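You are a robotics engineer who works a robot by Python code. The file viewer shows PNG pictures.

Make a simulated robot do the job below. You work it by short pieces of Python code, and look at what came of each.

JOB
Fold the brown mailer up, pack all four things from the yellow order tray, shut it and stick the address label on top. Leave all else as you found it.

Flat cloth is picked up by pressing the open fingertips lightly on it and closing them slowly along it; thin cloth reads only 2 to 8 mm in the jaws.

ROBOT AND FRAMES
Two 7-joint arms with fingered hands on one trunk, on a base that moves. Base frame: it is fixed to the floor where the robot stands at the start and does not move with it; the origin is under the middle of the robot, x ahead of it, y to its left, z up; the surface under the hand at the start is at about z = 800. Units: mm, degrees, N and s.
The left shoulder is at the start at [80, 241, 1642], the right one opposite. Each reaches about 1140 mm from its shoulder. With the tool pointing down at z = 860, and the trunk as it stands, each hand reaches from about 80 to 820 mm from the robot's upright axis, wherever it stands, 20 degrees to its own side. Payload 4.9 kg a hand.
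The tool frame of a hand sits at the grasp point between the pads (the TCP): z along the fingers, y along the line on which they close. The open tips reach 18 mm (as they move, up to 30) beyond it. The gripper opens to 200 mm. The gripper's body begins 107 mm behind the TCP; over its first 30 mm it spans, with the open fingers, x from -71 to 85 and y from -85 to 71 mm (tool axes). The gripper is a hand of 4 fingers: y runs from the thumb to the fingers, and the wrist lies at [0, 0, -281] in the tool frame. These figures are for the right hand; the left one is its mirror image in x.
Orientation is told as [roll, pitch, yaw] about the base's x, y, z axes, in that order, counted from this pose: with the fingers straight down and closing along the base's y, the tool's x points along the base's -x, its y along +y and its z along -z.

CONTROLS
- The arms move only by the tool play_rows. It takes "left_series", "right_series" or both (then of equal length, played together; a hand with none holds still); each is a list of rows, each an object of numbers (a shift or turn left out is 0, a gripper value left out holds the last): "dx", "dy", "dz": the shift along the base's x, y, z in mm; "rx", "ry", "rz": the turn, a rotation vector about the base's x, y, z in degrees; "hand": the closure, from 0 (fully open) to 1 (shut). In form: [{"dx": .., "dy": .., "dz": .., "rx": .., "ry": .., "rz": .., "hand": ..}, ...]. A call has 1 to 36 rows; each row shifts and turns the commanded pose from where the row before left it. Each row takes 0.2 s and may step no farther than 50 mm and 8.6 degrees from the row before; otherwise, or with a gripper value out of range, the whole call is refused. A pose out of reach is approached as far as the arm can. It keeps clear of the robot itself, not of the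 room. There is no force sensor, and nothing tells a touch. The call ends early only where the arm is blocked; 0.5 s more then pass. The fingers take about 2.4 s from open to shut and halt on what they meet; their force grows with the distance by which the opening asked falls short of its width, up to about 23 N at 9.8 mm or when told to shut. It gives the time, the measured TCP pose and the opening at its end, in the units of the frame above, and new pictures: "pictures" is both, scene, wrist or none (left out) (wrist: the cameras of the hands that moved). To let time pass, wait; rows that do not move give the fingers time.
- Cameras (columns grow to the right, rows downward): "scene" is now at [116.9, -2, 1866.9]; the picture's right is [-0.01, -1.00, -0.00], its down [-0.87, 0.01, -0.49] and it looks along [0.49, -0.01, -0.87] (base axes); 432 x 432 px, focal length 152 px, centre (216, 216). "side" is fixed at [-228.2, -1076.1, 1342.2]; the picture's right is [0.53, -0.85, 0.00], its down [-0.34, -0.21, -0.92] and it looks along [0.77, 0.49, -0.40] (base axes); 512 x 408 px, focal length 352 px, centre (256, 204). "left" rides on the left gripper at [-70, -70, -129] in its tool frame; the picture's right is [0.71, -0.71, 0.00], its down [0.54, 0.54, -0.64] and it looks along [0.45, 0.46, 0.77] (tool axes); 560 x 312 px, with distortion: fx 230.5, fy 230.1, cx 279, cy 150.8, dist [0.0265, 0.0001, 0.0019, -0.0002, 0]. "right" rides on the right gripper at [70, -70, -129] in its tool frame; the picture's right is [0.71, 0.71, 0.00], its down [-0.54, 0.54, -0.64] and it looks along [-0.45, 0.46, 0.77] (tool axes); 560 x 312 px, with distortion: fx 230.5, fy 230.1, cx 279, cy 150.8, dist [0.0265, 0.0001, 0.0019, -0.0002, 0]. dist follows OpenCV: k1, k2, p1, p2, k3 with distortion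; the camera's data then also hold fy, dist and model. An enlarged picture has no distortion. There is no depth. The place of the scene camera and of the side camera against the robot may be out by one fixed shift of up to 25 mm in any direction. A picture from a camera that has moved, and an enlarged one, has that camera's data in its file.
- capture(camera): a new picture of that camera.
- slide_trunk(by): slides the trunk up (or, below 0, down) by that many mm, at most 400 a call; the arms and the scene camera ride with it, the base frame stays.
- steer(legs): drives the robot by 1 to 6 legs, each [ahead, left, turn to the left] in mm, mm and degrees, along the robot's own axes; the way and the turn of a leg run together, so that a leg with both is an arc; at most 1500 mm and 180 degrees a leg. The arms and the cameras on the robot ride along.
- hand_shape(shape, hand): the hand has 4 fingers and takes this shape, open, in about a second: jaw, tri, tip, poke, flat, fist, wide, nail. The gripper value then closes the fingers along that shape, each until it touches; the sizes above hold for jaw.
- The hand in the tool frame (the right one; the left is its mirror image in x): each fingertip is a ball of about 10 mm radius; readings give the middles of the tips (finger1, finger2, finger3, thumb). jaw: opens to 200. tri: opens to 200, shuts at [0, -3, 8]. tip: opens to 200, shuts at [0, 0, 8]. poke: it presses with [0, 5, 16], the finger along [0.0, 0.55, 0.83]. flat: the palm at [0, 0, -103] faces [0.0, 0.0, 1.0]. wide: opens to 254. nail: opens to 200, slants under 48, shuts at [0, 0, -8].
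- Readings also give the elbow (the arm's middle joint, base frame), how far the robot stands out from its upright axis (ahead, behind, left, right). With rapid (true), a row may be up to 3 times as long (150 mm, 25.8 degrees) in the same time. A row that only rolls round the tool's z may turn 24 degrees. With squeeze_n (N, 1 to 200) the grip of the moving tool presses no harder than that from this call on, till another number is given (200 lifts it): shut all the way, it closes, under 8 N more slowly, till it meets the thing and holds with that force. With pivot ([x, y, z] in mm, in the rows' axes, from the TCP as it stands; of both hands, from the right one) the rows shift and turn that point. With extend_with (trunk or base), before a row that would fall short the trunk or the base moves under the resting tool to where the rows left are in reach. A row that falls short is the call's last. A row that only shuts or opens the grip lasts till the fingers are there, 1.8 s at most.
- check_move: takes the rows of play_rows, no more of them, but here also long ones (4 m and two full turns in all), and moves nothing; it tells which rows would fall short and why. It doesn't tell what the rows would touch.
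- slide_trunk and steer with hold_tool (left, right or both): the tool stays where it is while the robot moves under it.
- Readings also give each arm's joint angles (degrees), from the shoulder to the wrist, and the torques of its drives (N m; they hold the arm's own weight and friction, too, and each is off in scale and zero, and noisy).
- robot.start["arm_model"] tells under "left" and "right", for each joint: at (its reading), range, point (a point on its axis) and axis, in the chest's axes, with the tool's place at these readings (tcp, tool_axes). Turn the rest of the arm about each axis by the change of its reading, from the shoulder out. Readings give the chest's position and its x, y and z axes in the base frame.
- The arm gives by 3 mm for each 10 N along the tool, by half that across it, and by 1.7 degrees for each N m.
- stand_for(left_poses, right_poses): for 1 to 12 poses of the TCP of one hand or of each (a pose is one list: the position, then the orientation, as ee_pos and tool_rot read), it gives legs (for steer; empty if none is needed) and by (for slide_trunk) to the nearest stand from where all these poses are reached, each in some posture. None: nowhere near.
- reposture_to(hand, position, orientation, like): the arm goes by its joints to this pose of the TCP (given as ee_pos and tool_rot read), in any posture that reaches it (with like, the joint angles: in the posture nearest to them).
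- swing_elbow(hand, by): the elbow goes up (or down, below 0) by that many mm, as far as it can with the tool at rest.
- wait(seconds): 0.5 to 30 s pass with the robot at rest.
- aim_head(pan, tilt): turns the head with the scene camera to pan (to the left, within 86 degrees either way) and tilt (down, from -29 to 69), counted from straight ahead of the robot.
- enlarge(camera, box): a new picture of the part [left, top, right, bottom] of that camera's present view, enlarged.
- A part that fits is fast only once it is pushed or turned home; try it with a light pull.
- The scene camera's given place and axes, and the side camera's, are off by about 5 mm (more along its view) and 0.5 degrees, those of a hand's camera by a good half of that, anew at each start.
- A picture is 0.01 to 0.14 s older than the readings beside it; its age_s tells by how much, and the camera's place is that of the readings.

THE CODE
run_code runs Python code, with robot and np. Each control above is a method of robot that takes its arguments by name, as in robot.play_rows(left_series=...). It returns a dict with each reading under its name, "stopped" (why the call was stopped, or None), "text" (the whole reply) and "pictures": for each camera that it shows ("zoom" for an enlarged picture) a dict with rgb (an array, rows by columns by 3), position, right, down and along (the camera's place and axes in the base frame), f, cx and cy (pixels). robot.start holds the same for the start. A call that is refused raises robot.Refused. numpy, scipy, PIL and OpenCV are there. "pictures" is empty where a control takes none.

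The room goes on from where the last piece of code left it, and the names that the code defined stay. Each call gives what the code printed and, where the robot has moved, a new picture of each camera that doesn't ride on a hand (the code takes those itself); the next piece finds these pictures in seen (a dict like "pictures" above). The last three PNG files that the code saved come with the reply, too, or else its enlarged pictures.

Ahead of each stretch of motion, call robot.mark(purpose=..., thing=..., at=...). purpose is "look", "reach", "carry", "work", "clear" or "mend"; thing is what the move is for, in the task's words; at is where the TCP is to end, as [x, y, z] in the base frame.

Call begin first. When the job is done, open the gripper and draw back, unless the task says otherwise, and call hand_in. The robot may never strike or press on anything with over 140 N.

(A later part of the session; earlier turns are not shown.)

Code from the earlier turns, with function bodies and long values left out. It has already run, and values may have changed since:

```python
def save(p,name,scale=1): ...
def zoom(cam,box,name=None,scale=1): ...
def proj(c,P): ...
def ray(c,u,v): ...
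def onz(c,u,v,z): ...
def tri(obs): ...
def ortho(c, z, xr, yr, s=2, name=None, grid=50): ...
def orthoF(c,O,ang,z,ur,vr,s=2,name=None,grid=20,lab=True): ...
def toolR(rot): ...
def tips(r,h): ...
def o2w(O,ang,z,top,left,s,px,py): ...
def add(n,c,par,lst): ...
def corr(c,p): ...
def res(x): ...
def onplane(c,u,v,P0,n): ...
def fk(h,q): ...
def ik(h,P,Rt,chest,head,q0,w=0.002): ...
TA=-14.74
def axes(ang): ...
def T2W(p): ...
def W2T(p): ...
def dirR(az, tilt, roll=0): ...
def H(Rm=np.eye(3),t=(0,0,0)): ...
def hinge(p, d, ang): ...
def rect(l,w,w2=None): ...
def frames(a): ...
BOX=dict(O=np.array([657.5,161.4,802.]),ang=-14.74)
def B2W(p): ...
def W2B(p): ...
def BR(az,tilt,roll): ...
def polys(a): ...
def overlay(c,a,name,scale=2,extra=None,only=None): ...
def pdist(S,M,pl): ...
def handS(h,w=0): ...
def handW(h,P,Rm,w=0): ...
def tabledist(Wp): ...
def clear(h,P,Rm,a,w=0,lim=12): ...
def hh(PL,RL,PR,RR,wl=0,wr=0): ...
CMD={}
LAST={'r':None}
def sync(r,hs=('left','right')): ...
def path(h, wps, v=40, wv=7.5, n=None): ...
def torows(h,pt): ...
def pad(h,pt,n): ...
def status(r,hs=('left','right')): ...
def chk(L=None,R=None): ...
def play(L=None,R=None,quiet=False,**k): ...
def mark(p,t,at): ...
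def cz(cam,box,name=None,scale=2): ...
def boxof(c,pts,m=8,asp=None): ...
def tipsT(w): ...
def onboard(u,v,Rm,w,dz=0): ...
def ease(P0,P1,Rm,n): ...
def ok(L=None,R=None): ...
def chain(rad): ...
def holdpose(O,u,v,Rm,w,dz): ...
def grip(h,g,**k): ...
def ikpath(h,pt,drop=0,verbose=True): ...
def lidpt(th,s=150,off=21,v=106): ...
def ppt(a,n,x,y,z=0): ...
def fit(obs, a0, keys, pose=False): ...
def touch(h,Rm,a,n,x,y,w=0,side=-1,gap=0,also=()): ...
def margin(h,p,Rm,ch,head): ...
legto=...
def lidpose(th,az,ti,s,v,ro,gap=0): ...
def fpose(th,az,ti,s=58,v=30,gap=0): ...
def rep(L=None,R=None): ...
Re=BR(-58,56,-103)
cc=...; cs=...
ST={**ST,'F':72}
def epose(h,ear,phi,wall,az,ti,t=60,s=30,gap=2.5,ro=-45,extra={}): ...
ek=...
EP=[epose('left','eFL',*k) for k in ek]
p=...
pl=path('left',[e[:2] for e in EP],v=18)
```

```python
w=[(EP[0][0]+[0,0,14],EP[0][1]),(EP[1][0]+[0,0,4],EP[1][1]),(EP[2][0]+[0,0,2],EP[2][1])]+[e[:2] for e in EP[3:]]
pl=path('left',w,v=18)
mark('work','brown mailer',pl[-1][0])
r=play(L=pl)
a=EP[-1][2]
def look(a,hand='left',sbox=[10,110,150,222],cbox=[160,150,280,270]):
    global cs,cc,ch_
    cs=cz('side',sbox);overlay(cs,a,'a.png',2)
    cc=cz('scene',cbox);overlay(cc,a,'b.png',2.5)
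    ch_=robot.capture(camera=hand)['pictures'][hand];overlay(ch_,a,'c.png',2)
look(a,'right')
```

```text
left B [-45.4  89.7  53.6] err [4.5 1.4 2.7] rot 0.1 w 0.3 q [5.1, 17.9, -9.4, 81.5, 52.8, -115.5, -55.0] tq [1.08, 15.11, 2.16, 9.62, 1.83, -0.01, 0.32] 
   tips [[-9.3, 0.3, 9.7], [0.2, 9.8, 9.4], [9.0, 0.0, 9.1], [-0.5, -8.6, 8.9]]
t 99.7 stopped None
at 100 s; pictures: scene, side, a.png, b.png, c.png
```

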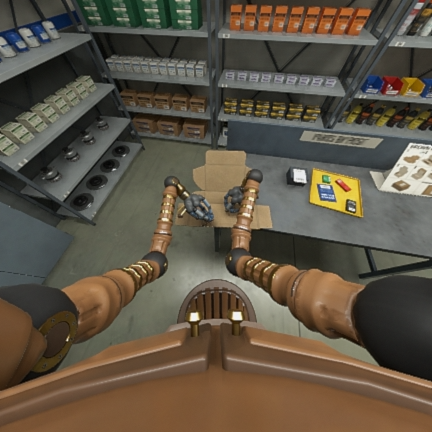

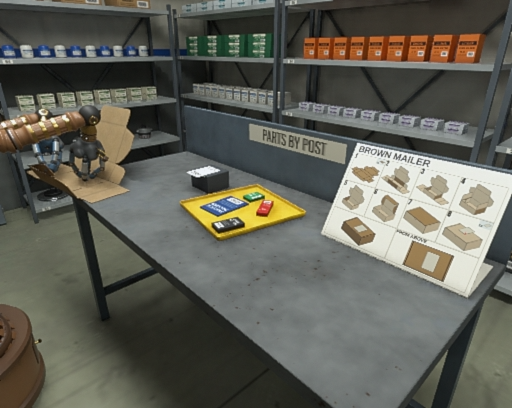

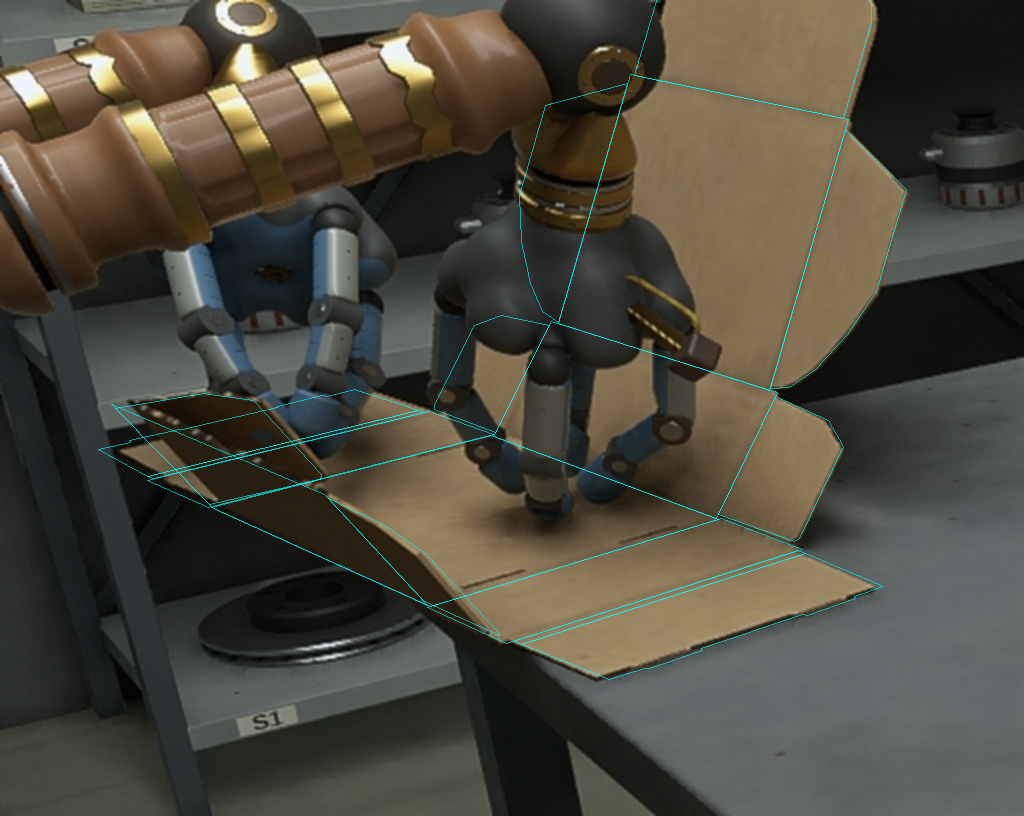

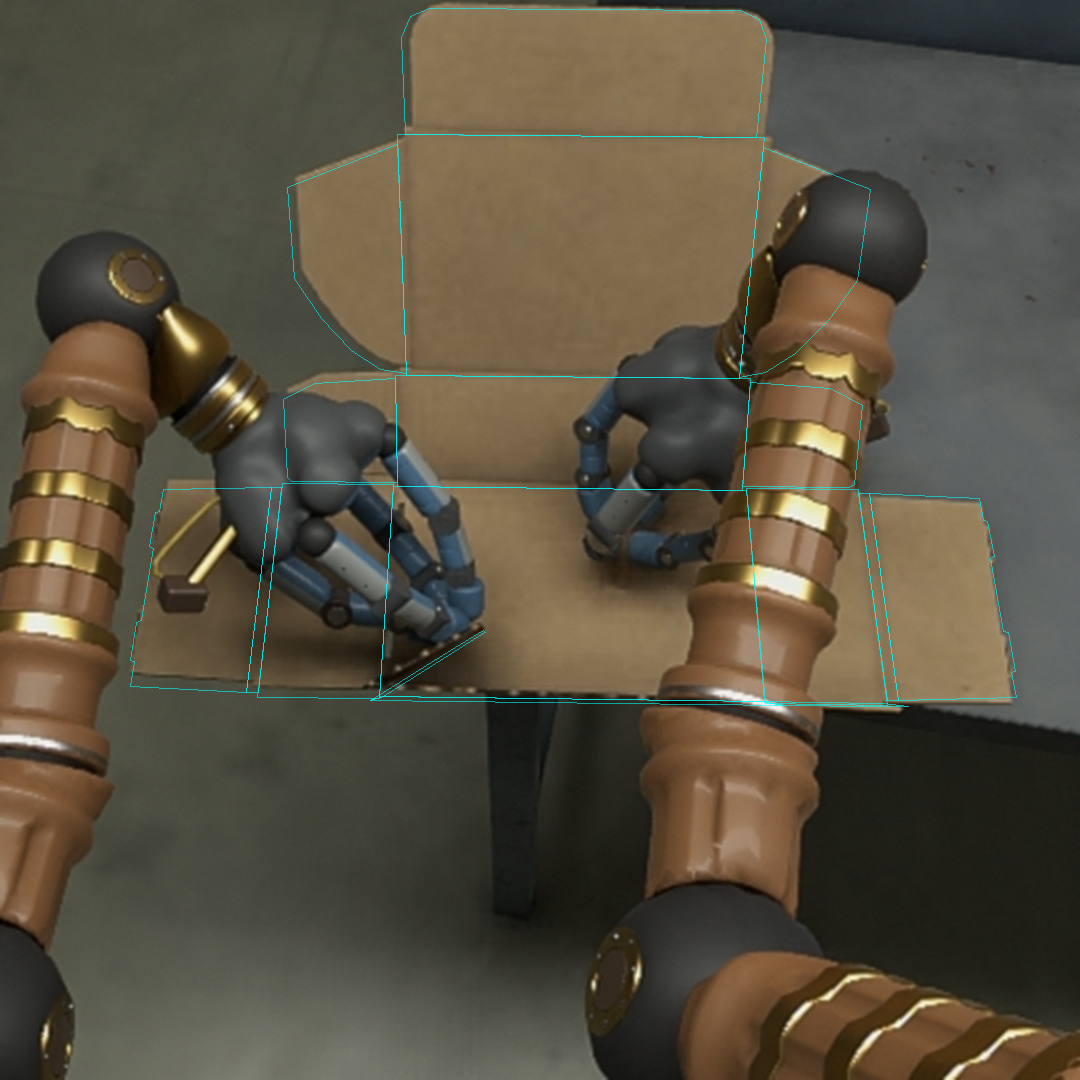

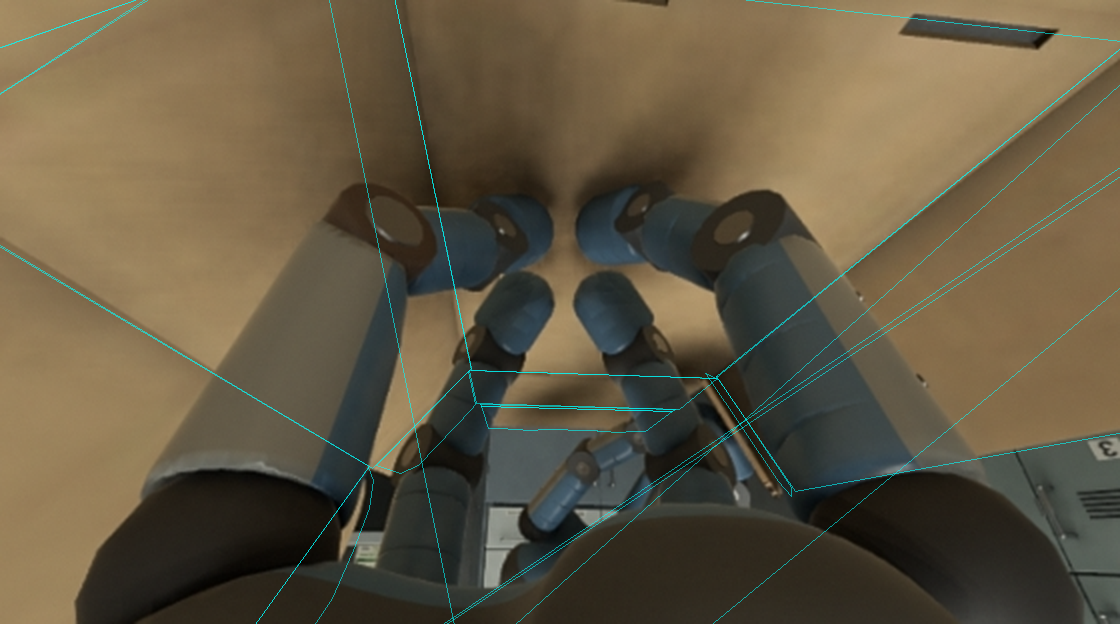

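```python
ST={**ST,'eFL':76}
pl=path('left',[(B2W((-32,125,55)),BR(-104,54,-149),None,22),(B2W((-12,185,58)),BR(-94,58,-139),None,24),(B2W((50,252,62)),BR(-86,66,-131))],v=30)
for p,q,g in pl: print(W2B(p).round(0),clear('left',p,q,ST,lim=12))
mark('clear','brown mailer',pl[-1][0])
if ok(L=pl):
    r=play(L=pl);look(ST,'left')
bk=[(0,53,-98,76,56,40,8),(12,68,-98,70,56,36,2.5),(50,67,-92,62,58,30,2.5),(85,60,-78,55,60,25,2.5),(115,53,-64,50,62,22,2.5),(147,46,-52,45,64,20,2.5)]
EB=[epose('left','eBL',*k) for k in bk]
for k,(p,Rm,a) in zip(bk,EB): print(k[0],W2B(p).round(),clear('left',p,Rm,a,lim=14),hh(p,Rm,*CMD['right'],0,20).round())
for stand,hd,z in [((-727,110),12,1425),((-727,110),12,1340),((-660,140),12,1425),((-660,140),12,1370),((-640,160),10,1400)]:
    ch=T2W((stand[0],stand[1],z));print(stand,hd,z,[margin('left',p,Rm,ch,TA+hd) for p,Rm,a in EB],margin('right',*CMD['right'],ch,TA+hd))
```

```text
[-41. 106.  53.] eFL/tip:3 eFL/fing:-12
[-32. 124.  55.] eFL/tip:-12 eFL/fing:-6
[-25. 145.  56.] eFL/tip:-12 eFL/fing:-10
[-19. 167.  57.] eFL/tip:-1 eFL/fing:9
[-10. 189.  58.] 
[  5. 210.  59.] 
[ 26. 231.  61.] 
[ 50. 252.  62.] 
left B [ 52.4 254.   64.4] err [2.4 2.  2.4] rot 0.4 w 0.3 q [16.9, 21.4, 4.9, 68.6, 63.1, -107.4, -53.2] tq [1.17, 17.85, 0.53, 9.69, 2.18, 0.14, 0.31] 
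   tips [[-9.3, 0.3, 9.7], [0.2, 9.8, 9.4], [9.0, 0.0, 9.1], [-0.5, -8.6, 8.9]]
t 102.0 stopped None
0 [169. 184. -14.] eBL/fing:8 198.0
12 [135. 193.  18.] eBL/fing:3 iL/fing:7 185.0
50 [ 76. 190.  35.] eBL/tip:5 eBL/fing:3 sL/tip:13 sL/fing:12 tL/fing:11 iL/fing:10 172.0
85 [ 49. 159.  49.] eBL/tip:3 eBL/fing:6 144.0
115 [ 46. 124.  56.] eBL/tip:3 eBL/fing:14 eFL/fing:0 108.0
147 [61. 87. 51.] eBL/tip:3 eFL/fing:-3 eFL/palm:8 65.0
(-727, 110) 12 1425 [-40, -7, 23, 28, 38, 45] 18
(-727, 110) 12 1340 [-15, 16, 12, 25, 40, 33] 9
(-660, 140) 12 1425 [-10, 18, 40, 27, 37, 36] -7
(-660, 140) 12 1370 [8, 21, 41, 28, 30, 30] -8
(-640, 160) 10 1400 [16, 33, 37, 27, 32, 30] -4
at 102 s; pictures: scene, side, a.png, b.png, c.png
```

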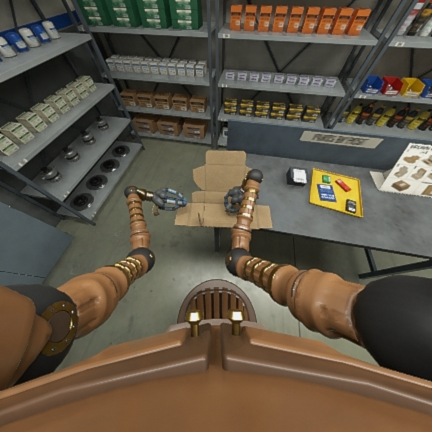

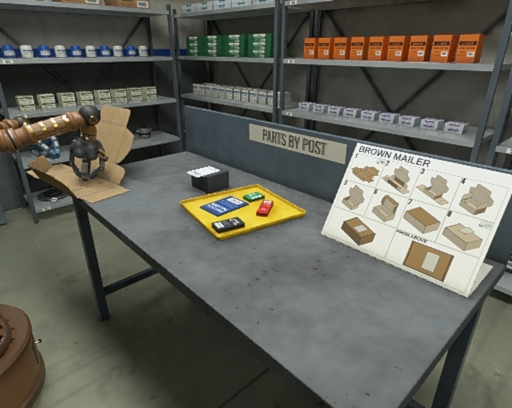

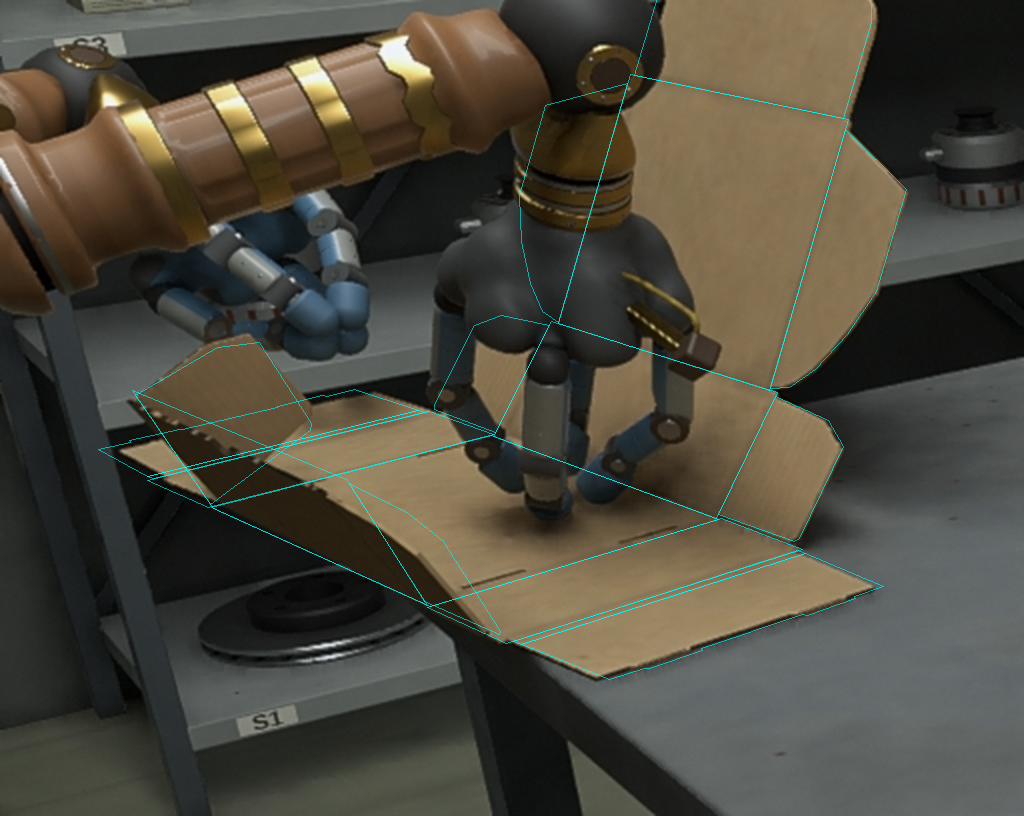

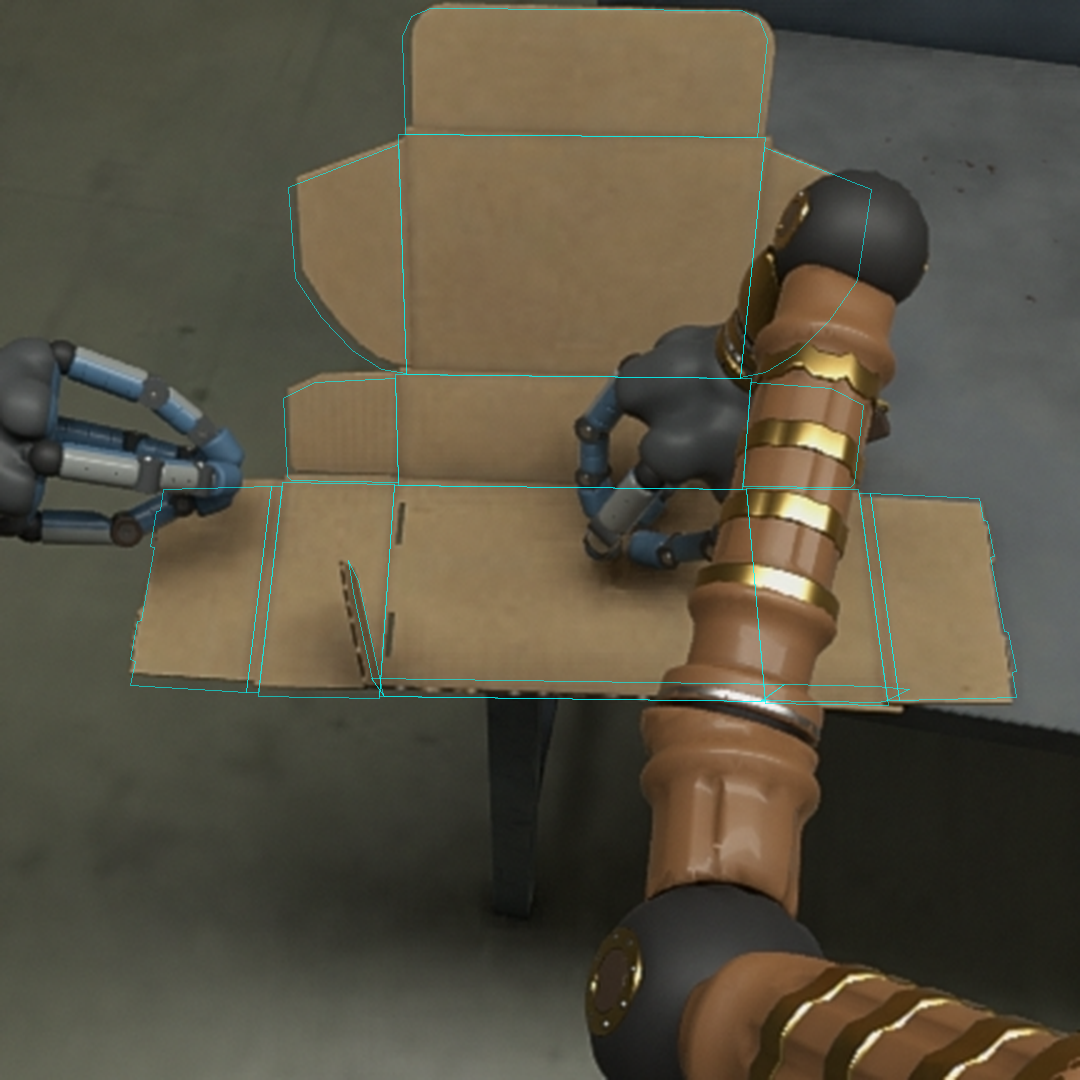

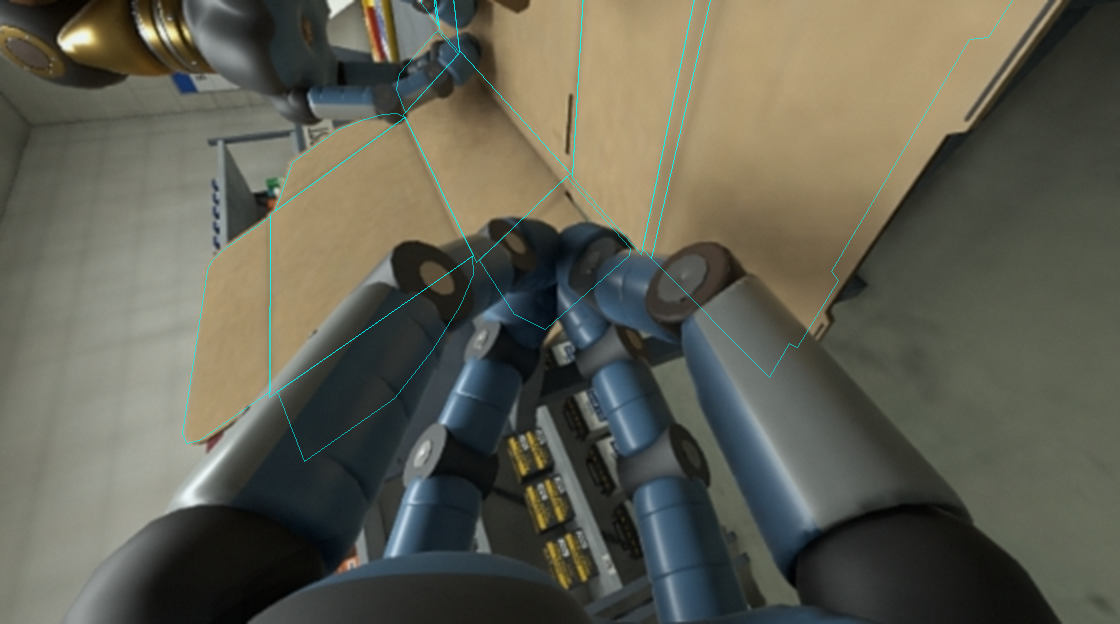

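```python
a=fit([(cc,2.5,(168,481),'iL',(80,-81)),(cc,2.5,(134,675),'iL',(80,81)),(cc,2.5,(976,501),'iR',(80,81)),(cc,2.5,(1012,702),'iR',(80,-81)),(cs,2,(876,587),'iR',(80,81)),(cs,2,(596,677),'iR',(80,-81)),(cs,2,(122,453),'iL',(80,81)),
(cc,2.5,(401,523),'base',(46,124.3)),(cc,2.5,(389,634),'base',(-46,124.3)),(cs,2,(494,579),'base',(-46,-124.3)),(cs,2,(650,535),'base',(46,-124.3)),
(cc,2.5,(770,139),'lid',(169.5,-120)),(cc,2.5,(406,128),'lid',(169.5,120)),(cc,2.5,(297,178),'dL',(74,-136.5)),(cs,2,(849,120),'lid',(169.5,-120)),(cs,2,(906,191),'dR',(74,136.5)),(cs,2,(843,448),'eBR',(82,65)),
(cs,2,(419,554),'eFR',(82,-65)),(cs,2,(247,335),'eFL',(82,65)),(cs,2,(127,401),'F',(84,-128)),(cc,2.5,(344,562),'eFL',(82,65)),(ch_,2,(569,124),'base',(46,124.3))],{**ST,'F':62},['Bk','lid','F','eFL','sL'],pose=True)
ST=a
overlay(ch_,a,'c.png',2)
# left camera vs. fingertips and slot
print(W2B(onz(ch_,569/2,124/2,802)), W2B(onz(ch_,945/2,134/2,802)),W2B(onz(ch_,832/2,312/2,802)))
```

```text
{'Bk': 49.7, 'lid': 13.9, 'F': 63.0, 'eFL': 77.3, 'sL': -2.6} res [0.8 2.6 3.3 0.7 1.4 1.8 1.3 1.  0.5 0.9 0.3 1.1 1.  1.6 0.8 0.7 1.2 0.8
 2.  2.1 0.7 2.6] ('T', array([-118.4,  186.4,  802. ]), np.float64(8.22))
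[ 48.07498419 124.90808003   0.        ] [-27.31873944 305.87750243   0.        ] [ 26.35054304 307.67754142   0.        ]
at 102 s; pictures: c.png
```

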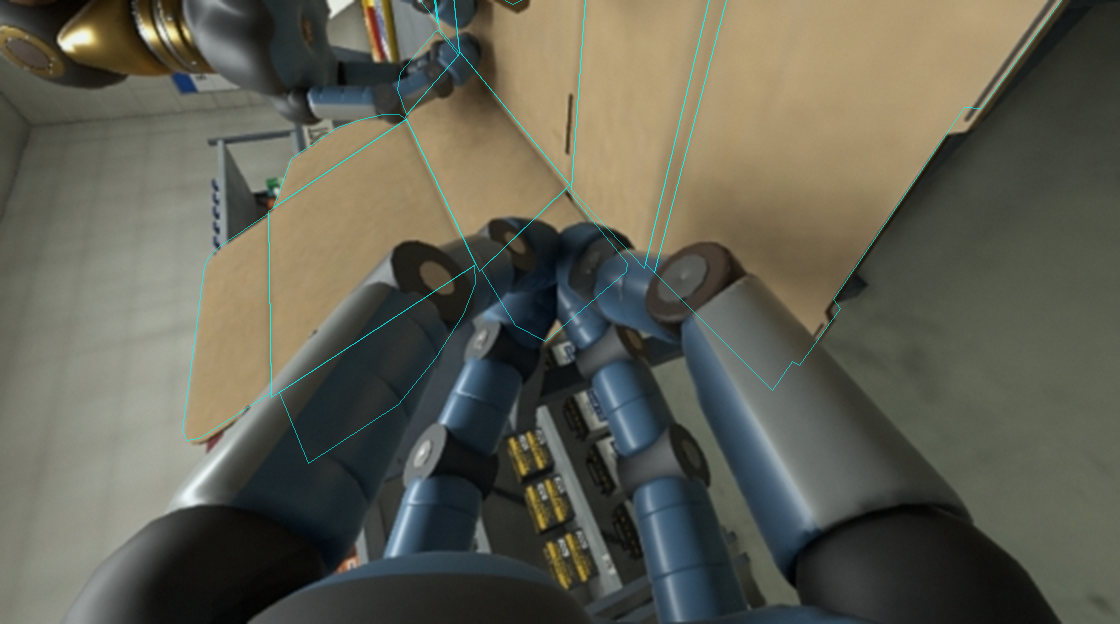

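```python
bk=[(0,52,-96,76,56,42,8),(12,68,-96,68,56,38,2.5),(50,67,-92,60,58,31,2.5),(85,60,-82,54,60,25,2.5),(115,53,-72,46,62,22,2.5),(147,46,-64,40,64,20,2.5)]
EB=[epose('left','eBL',*k) for k in bk]
for k,(p,Rm,a) in zip(bk,EB): print(k[0],W2B(p).round(),clear('left',p,Rm,a,lim=14),hh(p,Rm,*CMD['right'],0,20).round())
tests=[(p,Rm) for p,Rm,a in EB[::2]]+[(B2W(p),BR(az,ti,az-45)) for p,az,ti in [((215,140,75),-92,78),((-135,100,50),-55,55),((0,270,-60),-80,80),((0,160,150),-85,65),((0,60,115),-70,30),((0,125,50),-60,15)]]
for stand,hd,z in [((-680,170),-6,1425),((-660,200),-6,1400),((-650,200),-12,1425),((-640,230),-10,1380)]:
    ch=T2W((stand[0],stand[1],z));print(stand,hd,z,[margin('left',p,Rm,ch,TA+hd) for p,Rm in tests],margin('right',*CMD['right'],ch,TA+hd))
```

```text
0 [172. 184. -15.] eBL/fing:8 201.0
12 [138. 194.  18.] eBL/fing:3 iL/fing:10 187.0
50 [ 77. 190.  36.] eBL/tip:5 eBL/fing:3 172.0
85 [ 49. 159.  49.] eBL/tip:3 eBL/fing:6 142.0
115 [ 46. 124.  56.] eBL/tip:3 eBL/fing:11 eFL/fing:14 108.0
147 [60. 88. 52.] eBL/tip:3 eBL/fing:13 eFL/fing:14 66.0
(-680, 170) -6 1425 [8, 19, 26, 22, 17, 9, 34, 18, 16] 20
(-660, 200) -6 1400 [29, 19, 28, 27, 13, 34, 29, 16, 12] -5
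(-650, 200) -12 1425 [29, 7, 29, 33, 15, 30, 29, 15, 21] -2
(-640, 230) -10 1380 [32, 18, 23, 35, 8, 36, 22, 12, 14] -3
at 102 s; pictures: none, as the robot has not moved
```

```python
mark('reach','brown mailer',EB[0][0])
r=robot.steer(legs=[legto(-668,175,-4)],hold_tool='both');LAST['r']=r;status(r);sync(r,['left'])
print(W2T([*r['robot x, y, heading'][:2],0]),r['robot x, y, heading'],r['chest position'],r['trunk travel left (down, up)'])
look(ST,'left',cbox=[155,150,275,270])
```

```text
left B [ 40.1 252.6  64.2] err [1.9 1.6 2.2] rot 0.3 w 0.3 q [26.6, 3.7, 13.3, 92.0, 65.7, -112.5, -49.0] tq [1.59, 11.01, 0.41, 9.59, 2.11, 0.17, 0.34] 
   tips [[-9.3, 0.3, 9.7], [0.2, 9.8, 9.4], [9.0, 0.0, 9.1], [-0.5, -8.6, 8.9]]
right B [ 39.5 -39.9  25.4] err [0.6 1.3 2.7] rot 0.3 w 19.6 q [-60.4, 26.1, 61.3, 91.1, -1.9, -110.6, -151.6] tq [-0.47, 18.53, -7.5, 9.77, 0.34, -0.36, -0.14] 
   tips [[19.9, 0.3, 7.7], [-0.1, 19.8, 8.0], [-18.6, -0.3, 8.0], [-0.1, -19.4, 7.9]]
t 105.1 stopped None
[-668.40517888  181.61235325    0.        ] [57.3, 507.1, -18.8] [57.6, 504.2, 1426.0] [-443.0, 397.0]
at 105 s; pictures: scene, side, a.png, b.png, c.png
```

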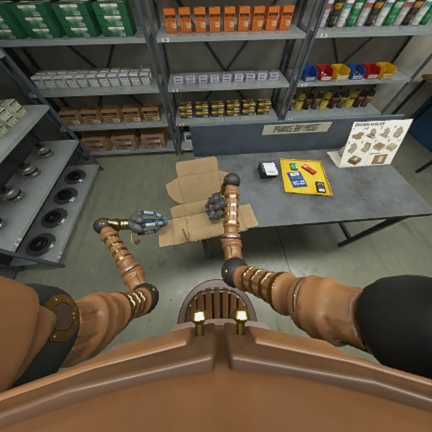

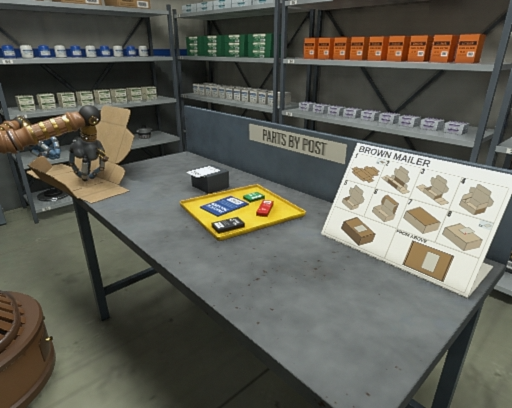

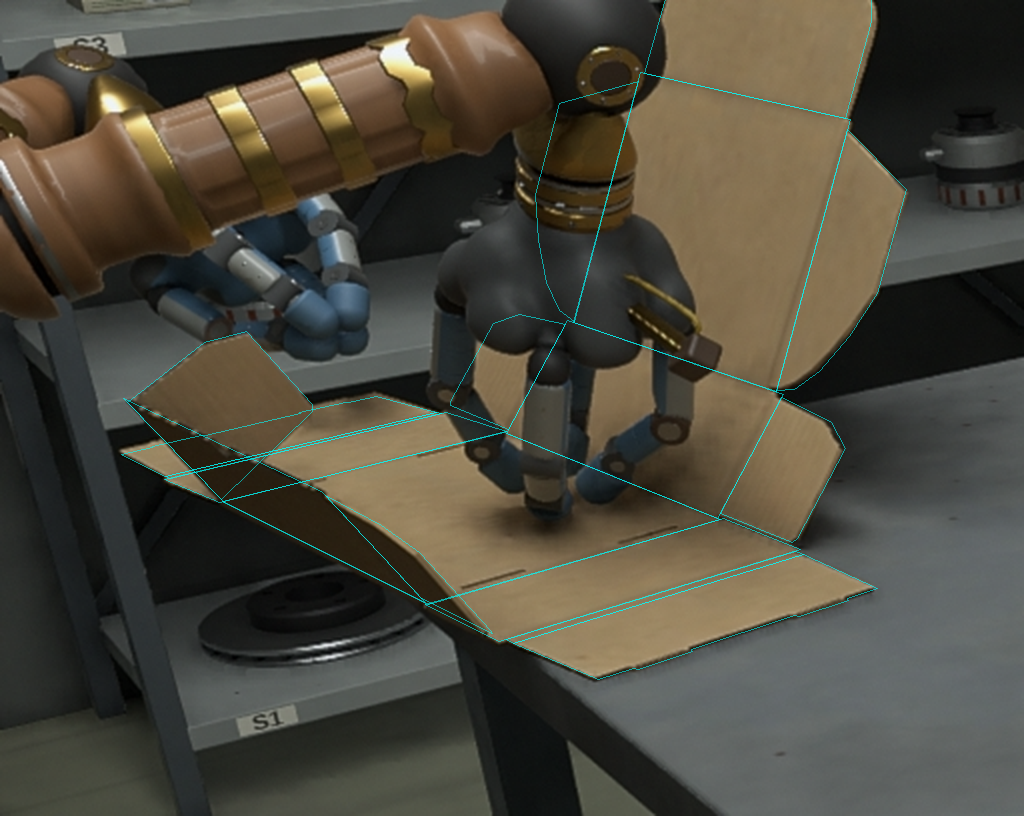

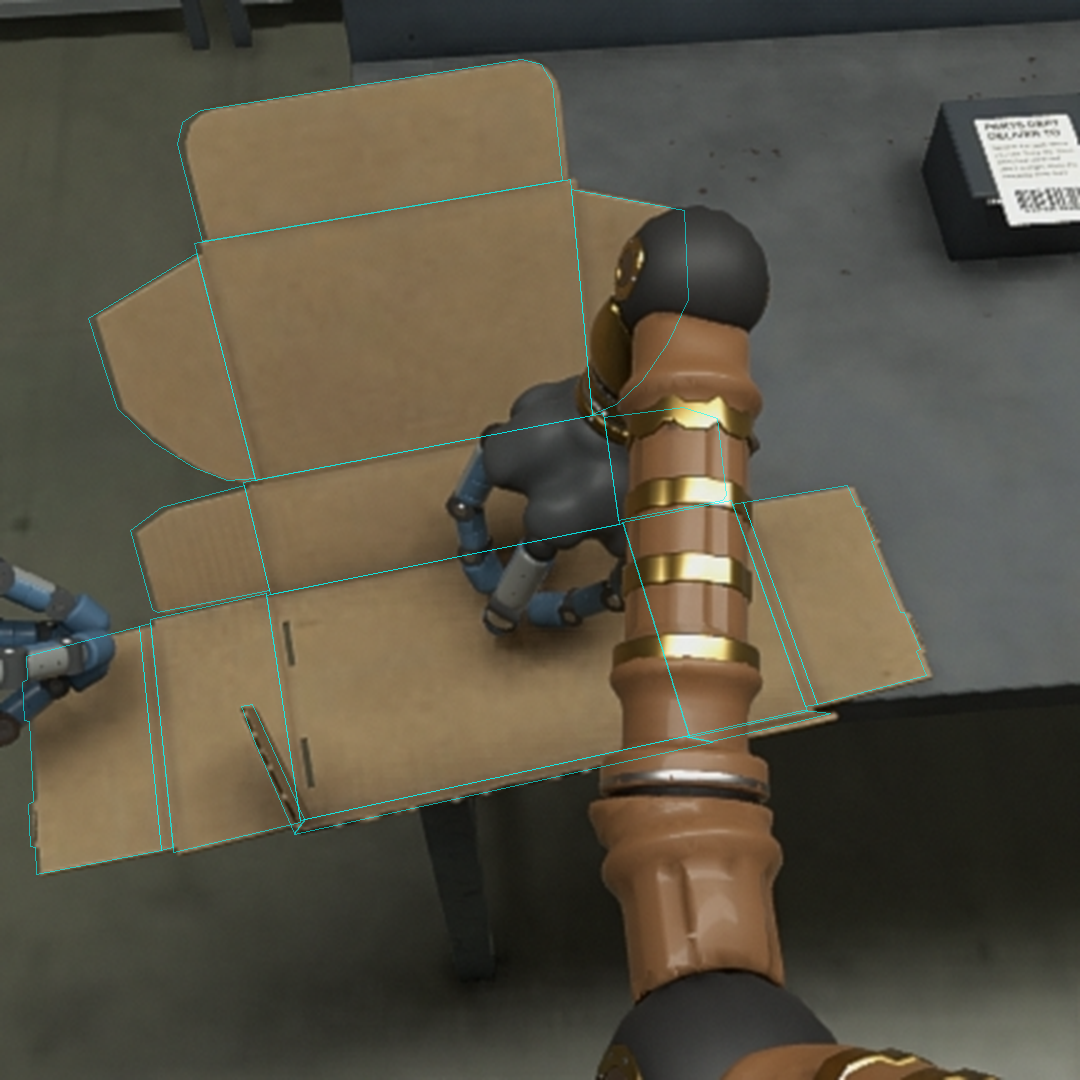

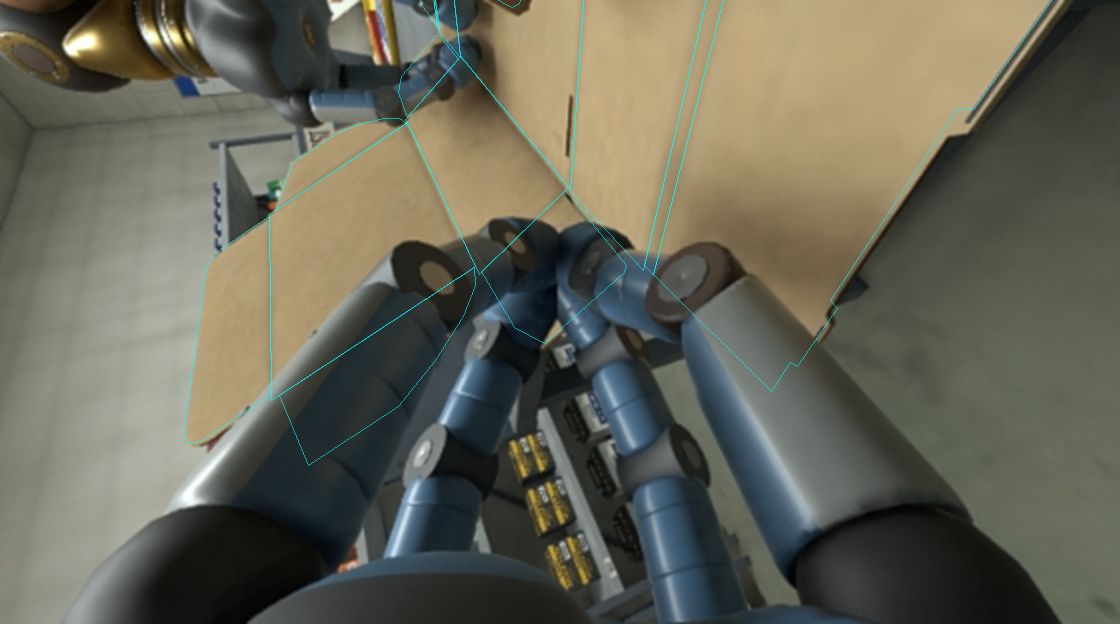

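```python
RH5=BR(72,27,27);PH5=B2W((14,-72,0))+holdpose(np.zeros(3),0,0,RH5,20,2)
print(clear('right',PH5,RH5,{**ST,'Bk':88,'F':88},20,lim=25))
pt=path('right',[(CMD['right'][0]+[0,0,12],None,None,8),(PH5+[0,0,8],RH5),(PH5-[0,0,4.5],RH5,None,7)],v=15,wv=5)
pl=path('left',[(B2W((130,250,45)),BR(-90,72,-135)),(B2W((178,230,0)),EB[0][1]),EB[0][:2]],v=28)
print([clear('left',p,q,ST,lim=8) for p,q,g in pl])
w=[(EB[1][0]+[0,0,4],EB[1][1]),(EB[2][0]+[0,0,2],EB[2][1])]+[e[:2] for e in EB[3:]]
if ok(L=pl,R=pt):
    mark('reach','brown mailer',EB[0][0])
    r=play(L=pl,R=pt)
    pl=path('left',w,v=18)
    err=np.array(r['right_ee_pos'])-CMD['right'][0]
    if err[2]>2 and ok(L=pl):
        mark('work','brown mailer',pl[-1][0])
        r=play(L=pl)
        look(EB[-1][2],'right',cbox=[155,150,275,270])
```

```text
base/tip:4 base/fing:16 Bk/fing:10 lid/fing:8 lid/palm:3 dR/palm:3 table/0:7
['', '', '', '', '', '', '', 'eBL/fing:6']
left B [173.4 183.  -15.6] err [ 1.4 -1.  -0.6] rot 0.2 w 0.3 q [24.1, 35.0, 9.5, 28.2, 60.3, -102.9, -78.0] tq [1.63, 20.48, 1.52, 7.75, 2.07, -0.39, 0.36] 
   tips [[-9.3, 0.3, 9.7], [0.2, 9.8, 9.4], [9.0, 0.0, 9.1], [-0.5, -8.6, 8.9]]
right B [ 16.  -62.1  27. ] err [-0.8  1.4  4. ] rot 0.3 w 19.3 q [-75.9, 19.6, 78.5, 102.6, 7.8, -104.7, -129.7] tq [-1.09, 12.55, -7.39, 10.85, 1.17, 0.08, -0.21] 
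   tips [[19.9, 0.3, 7.7], [-0.1, 19.8, 8.0], [-18.6, -0.3, 8.0], [-0.1, -19.4, 7.9]]
t 108.4 stopped None
left B [57.9 91.6 53.3] err [-2.2  3.5  1.6] rot 0.9 w 0.3 q [8.9, -6.2, -1.5, 114.9, 34.1, -85.9, -10.1] tq [-0.72, 8.75, -3.79, 11.59, 3.39, 1.12, 0.42] 
   tips [[-9.3, 0.3, 9.7], [0.2, 9.8, 9.4], [9.0, 0.0, 9.1], [0.5, -10.4, 9.3]]
t 111.7 stopped None
at 112 s; pictures: scene, side, a.png, b.png, c.png
```

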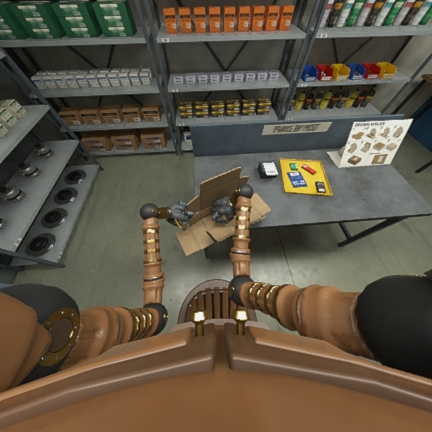

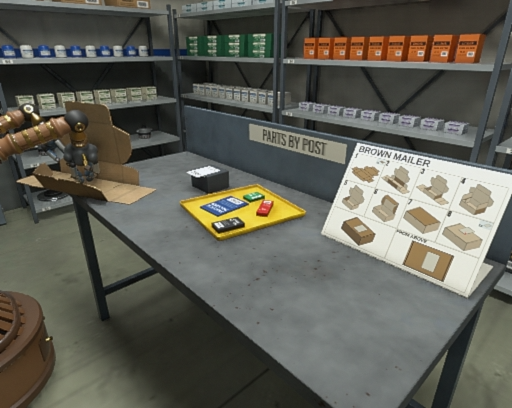

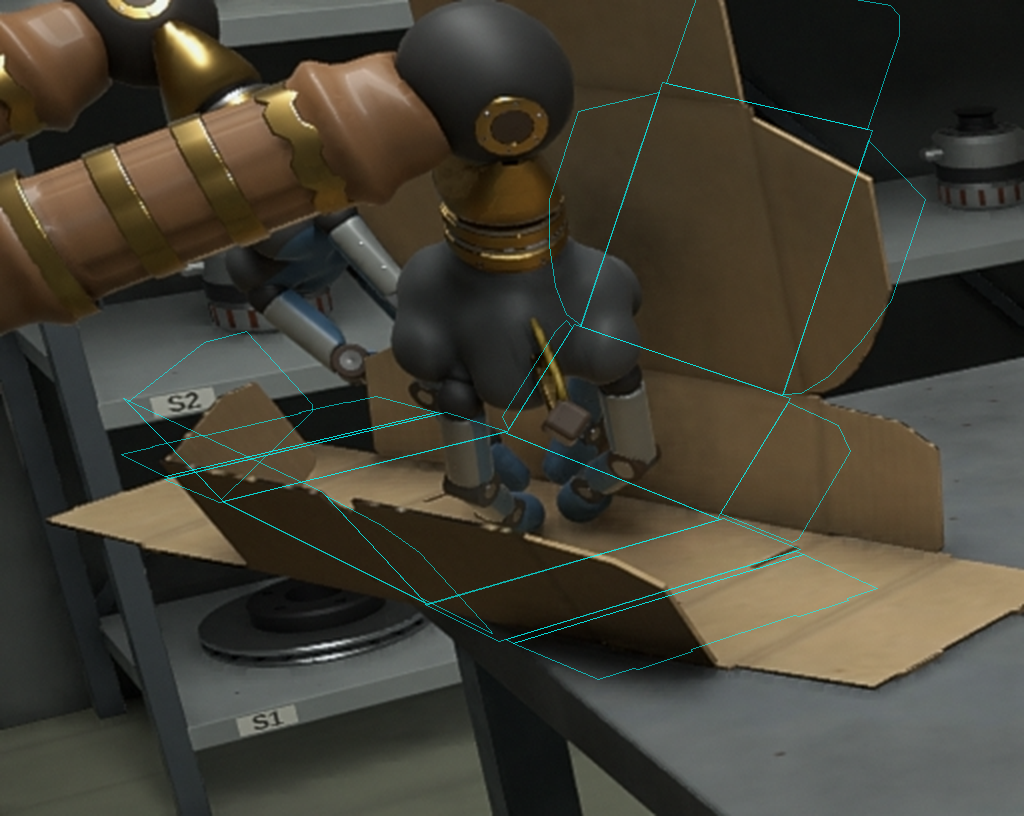

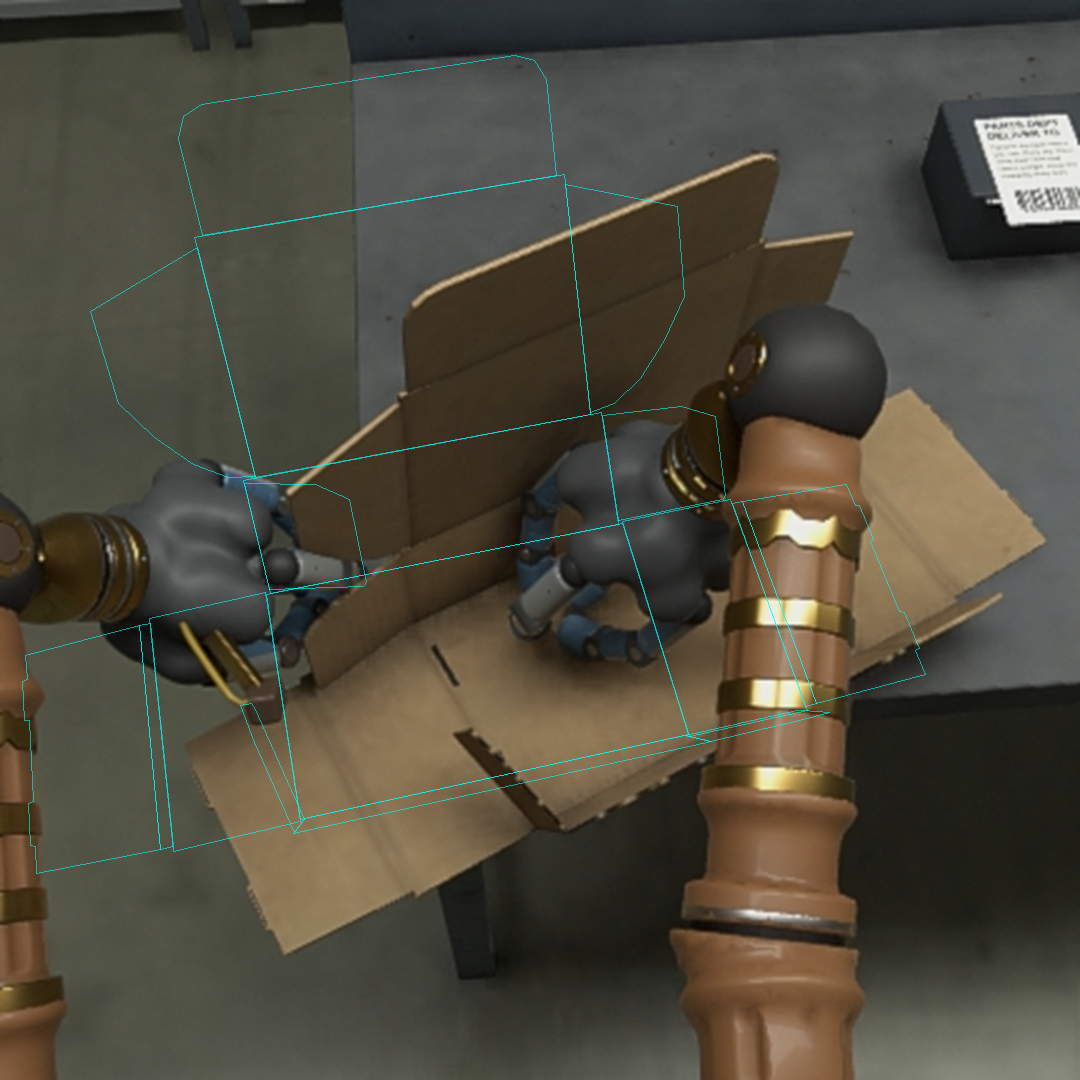

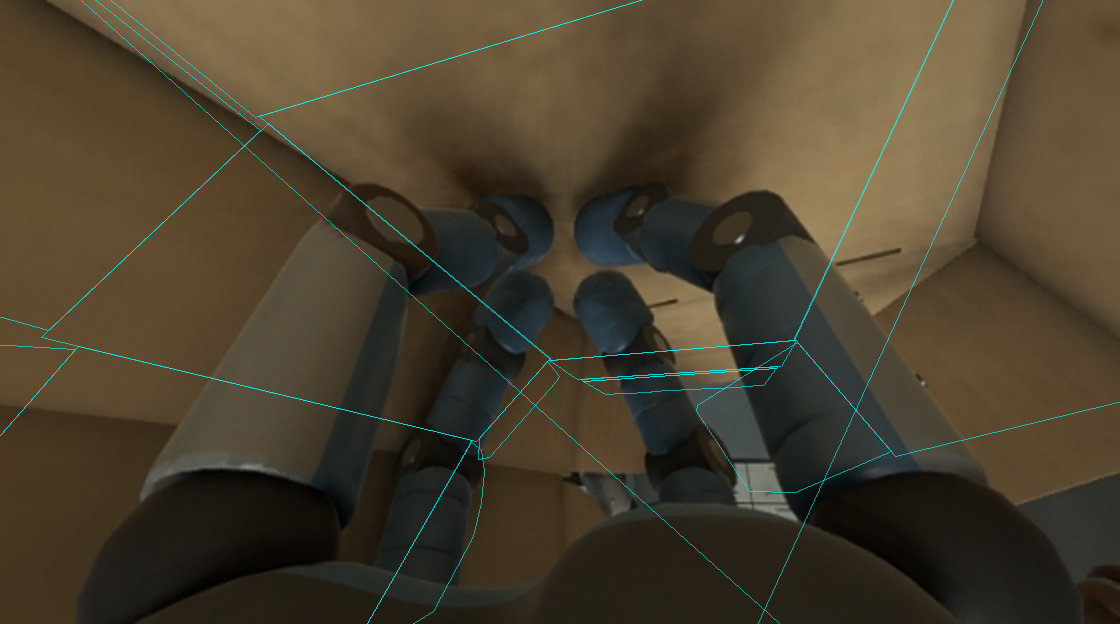

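```python
status(r,['right'])
BOX['O']=T2W((-135,80,802));BOX['ang']=TA+23
cs=cz('side',[10,90,190,234],'a.png')
a=fit([(cc,2.5,(186,747),'iL',(80,-81)),(cc,2.5,(286,954),'iL',(80,81)),(cc,2.5,(910,389),'iR',(80,81)),(cc,2.5,(1046,541),'iR',(80,-81)),(cc,2.5,(445,665),'base',(46,124.3)),
(cc,2.5,(764,241),'lid',(169.5,-120)),(cc,2.5,(402,396),'lid',(169.5,120)),(cc,2.5,(288,495),'dL',(74,-136.5)),(cc,2.5,(852,234),'dR',(74,136.5)),(cc,2.5,(404,553),'Bk',(83.5,124)),(cc,2.5,(319,687),'eBL',(82,-4)),
(cc,2.5,(1000,596),'eFR',(82,-65)),(cc,2.5,(466,731),'eFL',(82,65))],{**ST,'Bk':85},['Bk','lid','F','eFL','eBL','dL'],pose=True)
look(a,'left',sbox=[10,90,190,234],cbox=[165,150,285,270])
print(clear('left',np.array(r['left_ee_pos']),CMD['left'][1],a),'|',clear('right',np.array(r['right_ee_pos']),RH5,a,20),W2B(r['left_ee_pos']),W2B(r['right_ee_pos']))
```

```text
right B [ 17.5 -63.9  29.4] err [ 0.7 -0.5  6.4] rot 0.6 w 20.6 q [-75.6, 19.7, 78.4, 102.9, 7.6, -104.7, -129.8] tq [-3.89, 12.64, -8.06, 7.2, 1.37, -0.34, -0.08] 
   tips [[18.8, -0.1, 8.0], [-0.1, 19.8, 8.0], [-18.6, -0.3, 8.0], [-0.1, -19.4, 7.9]]
t 111.7 stopped None
{'Bk': 87.1, 'lid': 7.0, 'F': 62.2, 'eFL': 74.2, 'eBL': 11.6, 'dL': 5.7} res [2.4 0.7 2.2 1.5 0.9 1.  5.8 3.7 1.  1.2 0.2 2.1 1.1] ('T', array([-108.1,   72. ,  802. ]), np.float64(24.44))
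dL/fing:-9 dL/palm:11 eBL/tip:11 eBL/fing:-1 | base/tip:6 Bk/tip:12 Bk/fing:-5 lid/fing:-9 lid/palm:10 table/0:9 [119.18575641 180.20047987  53.3       ] [36.95781497 42.18085935 29.4       ]
at 112 s; pictures: a.png, b.png, c.png
```

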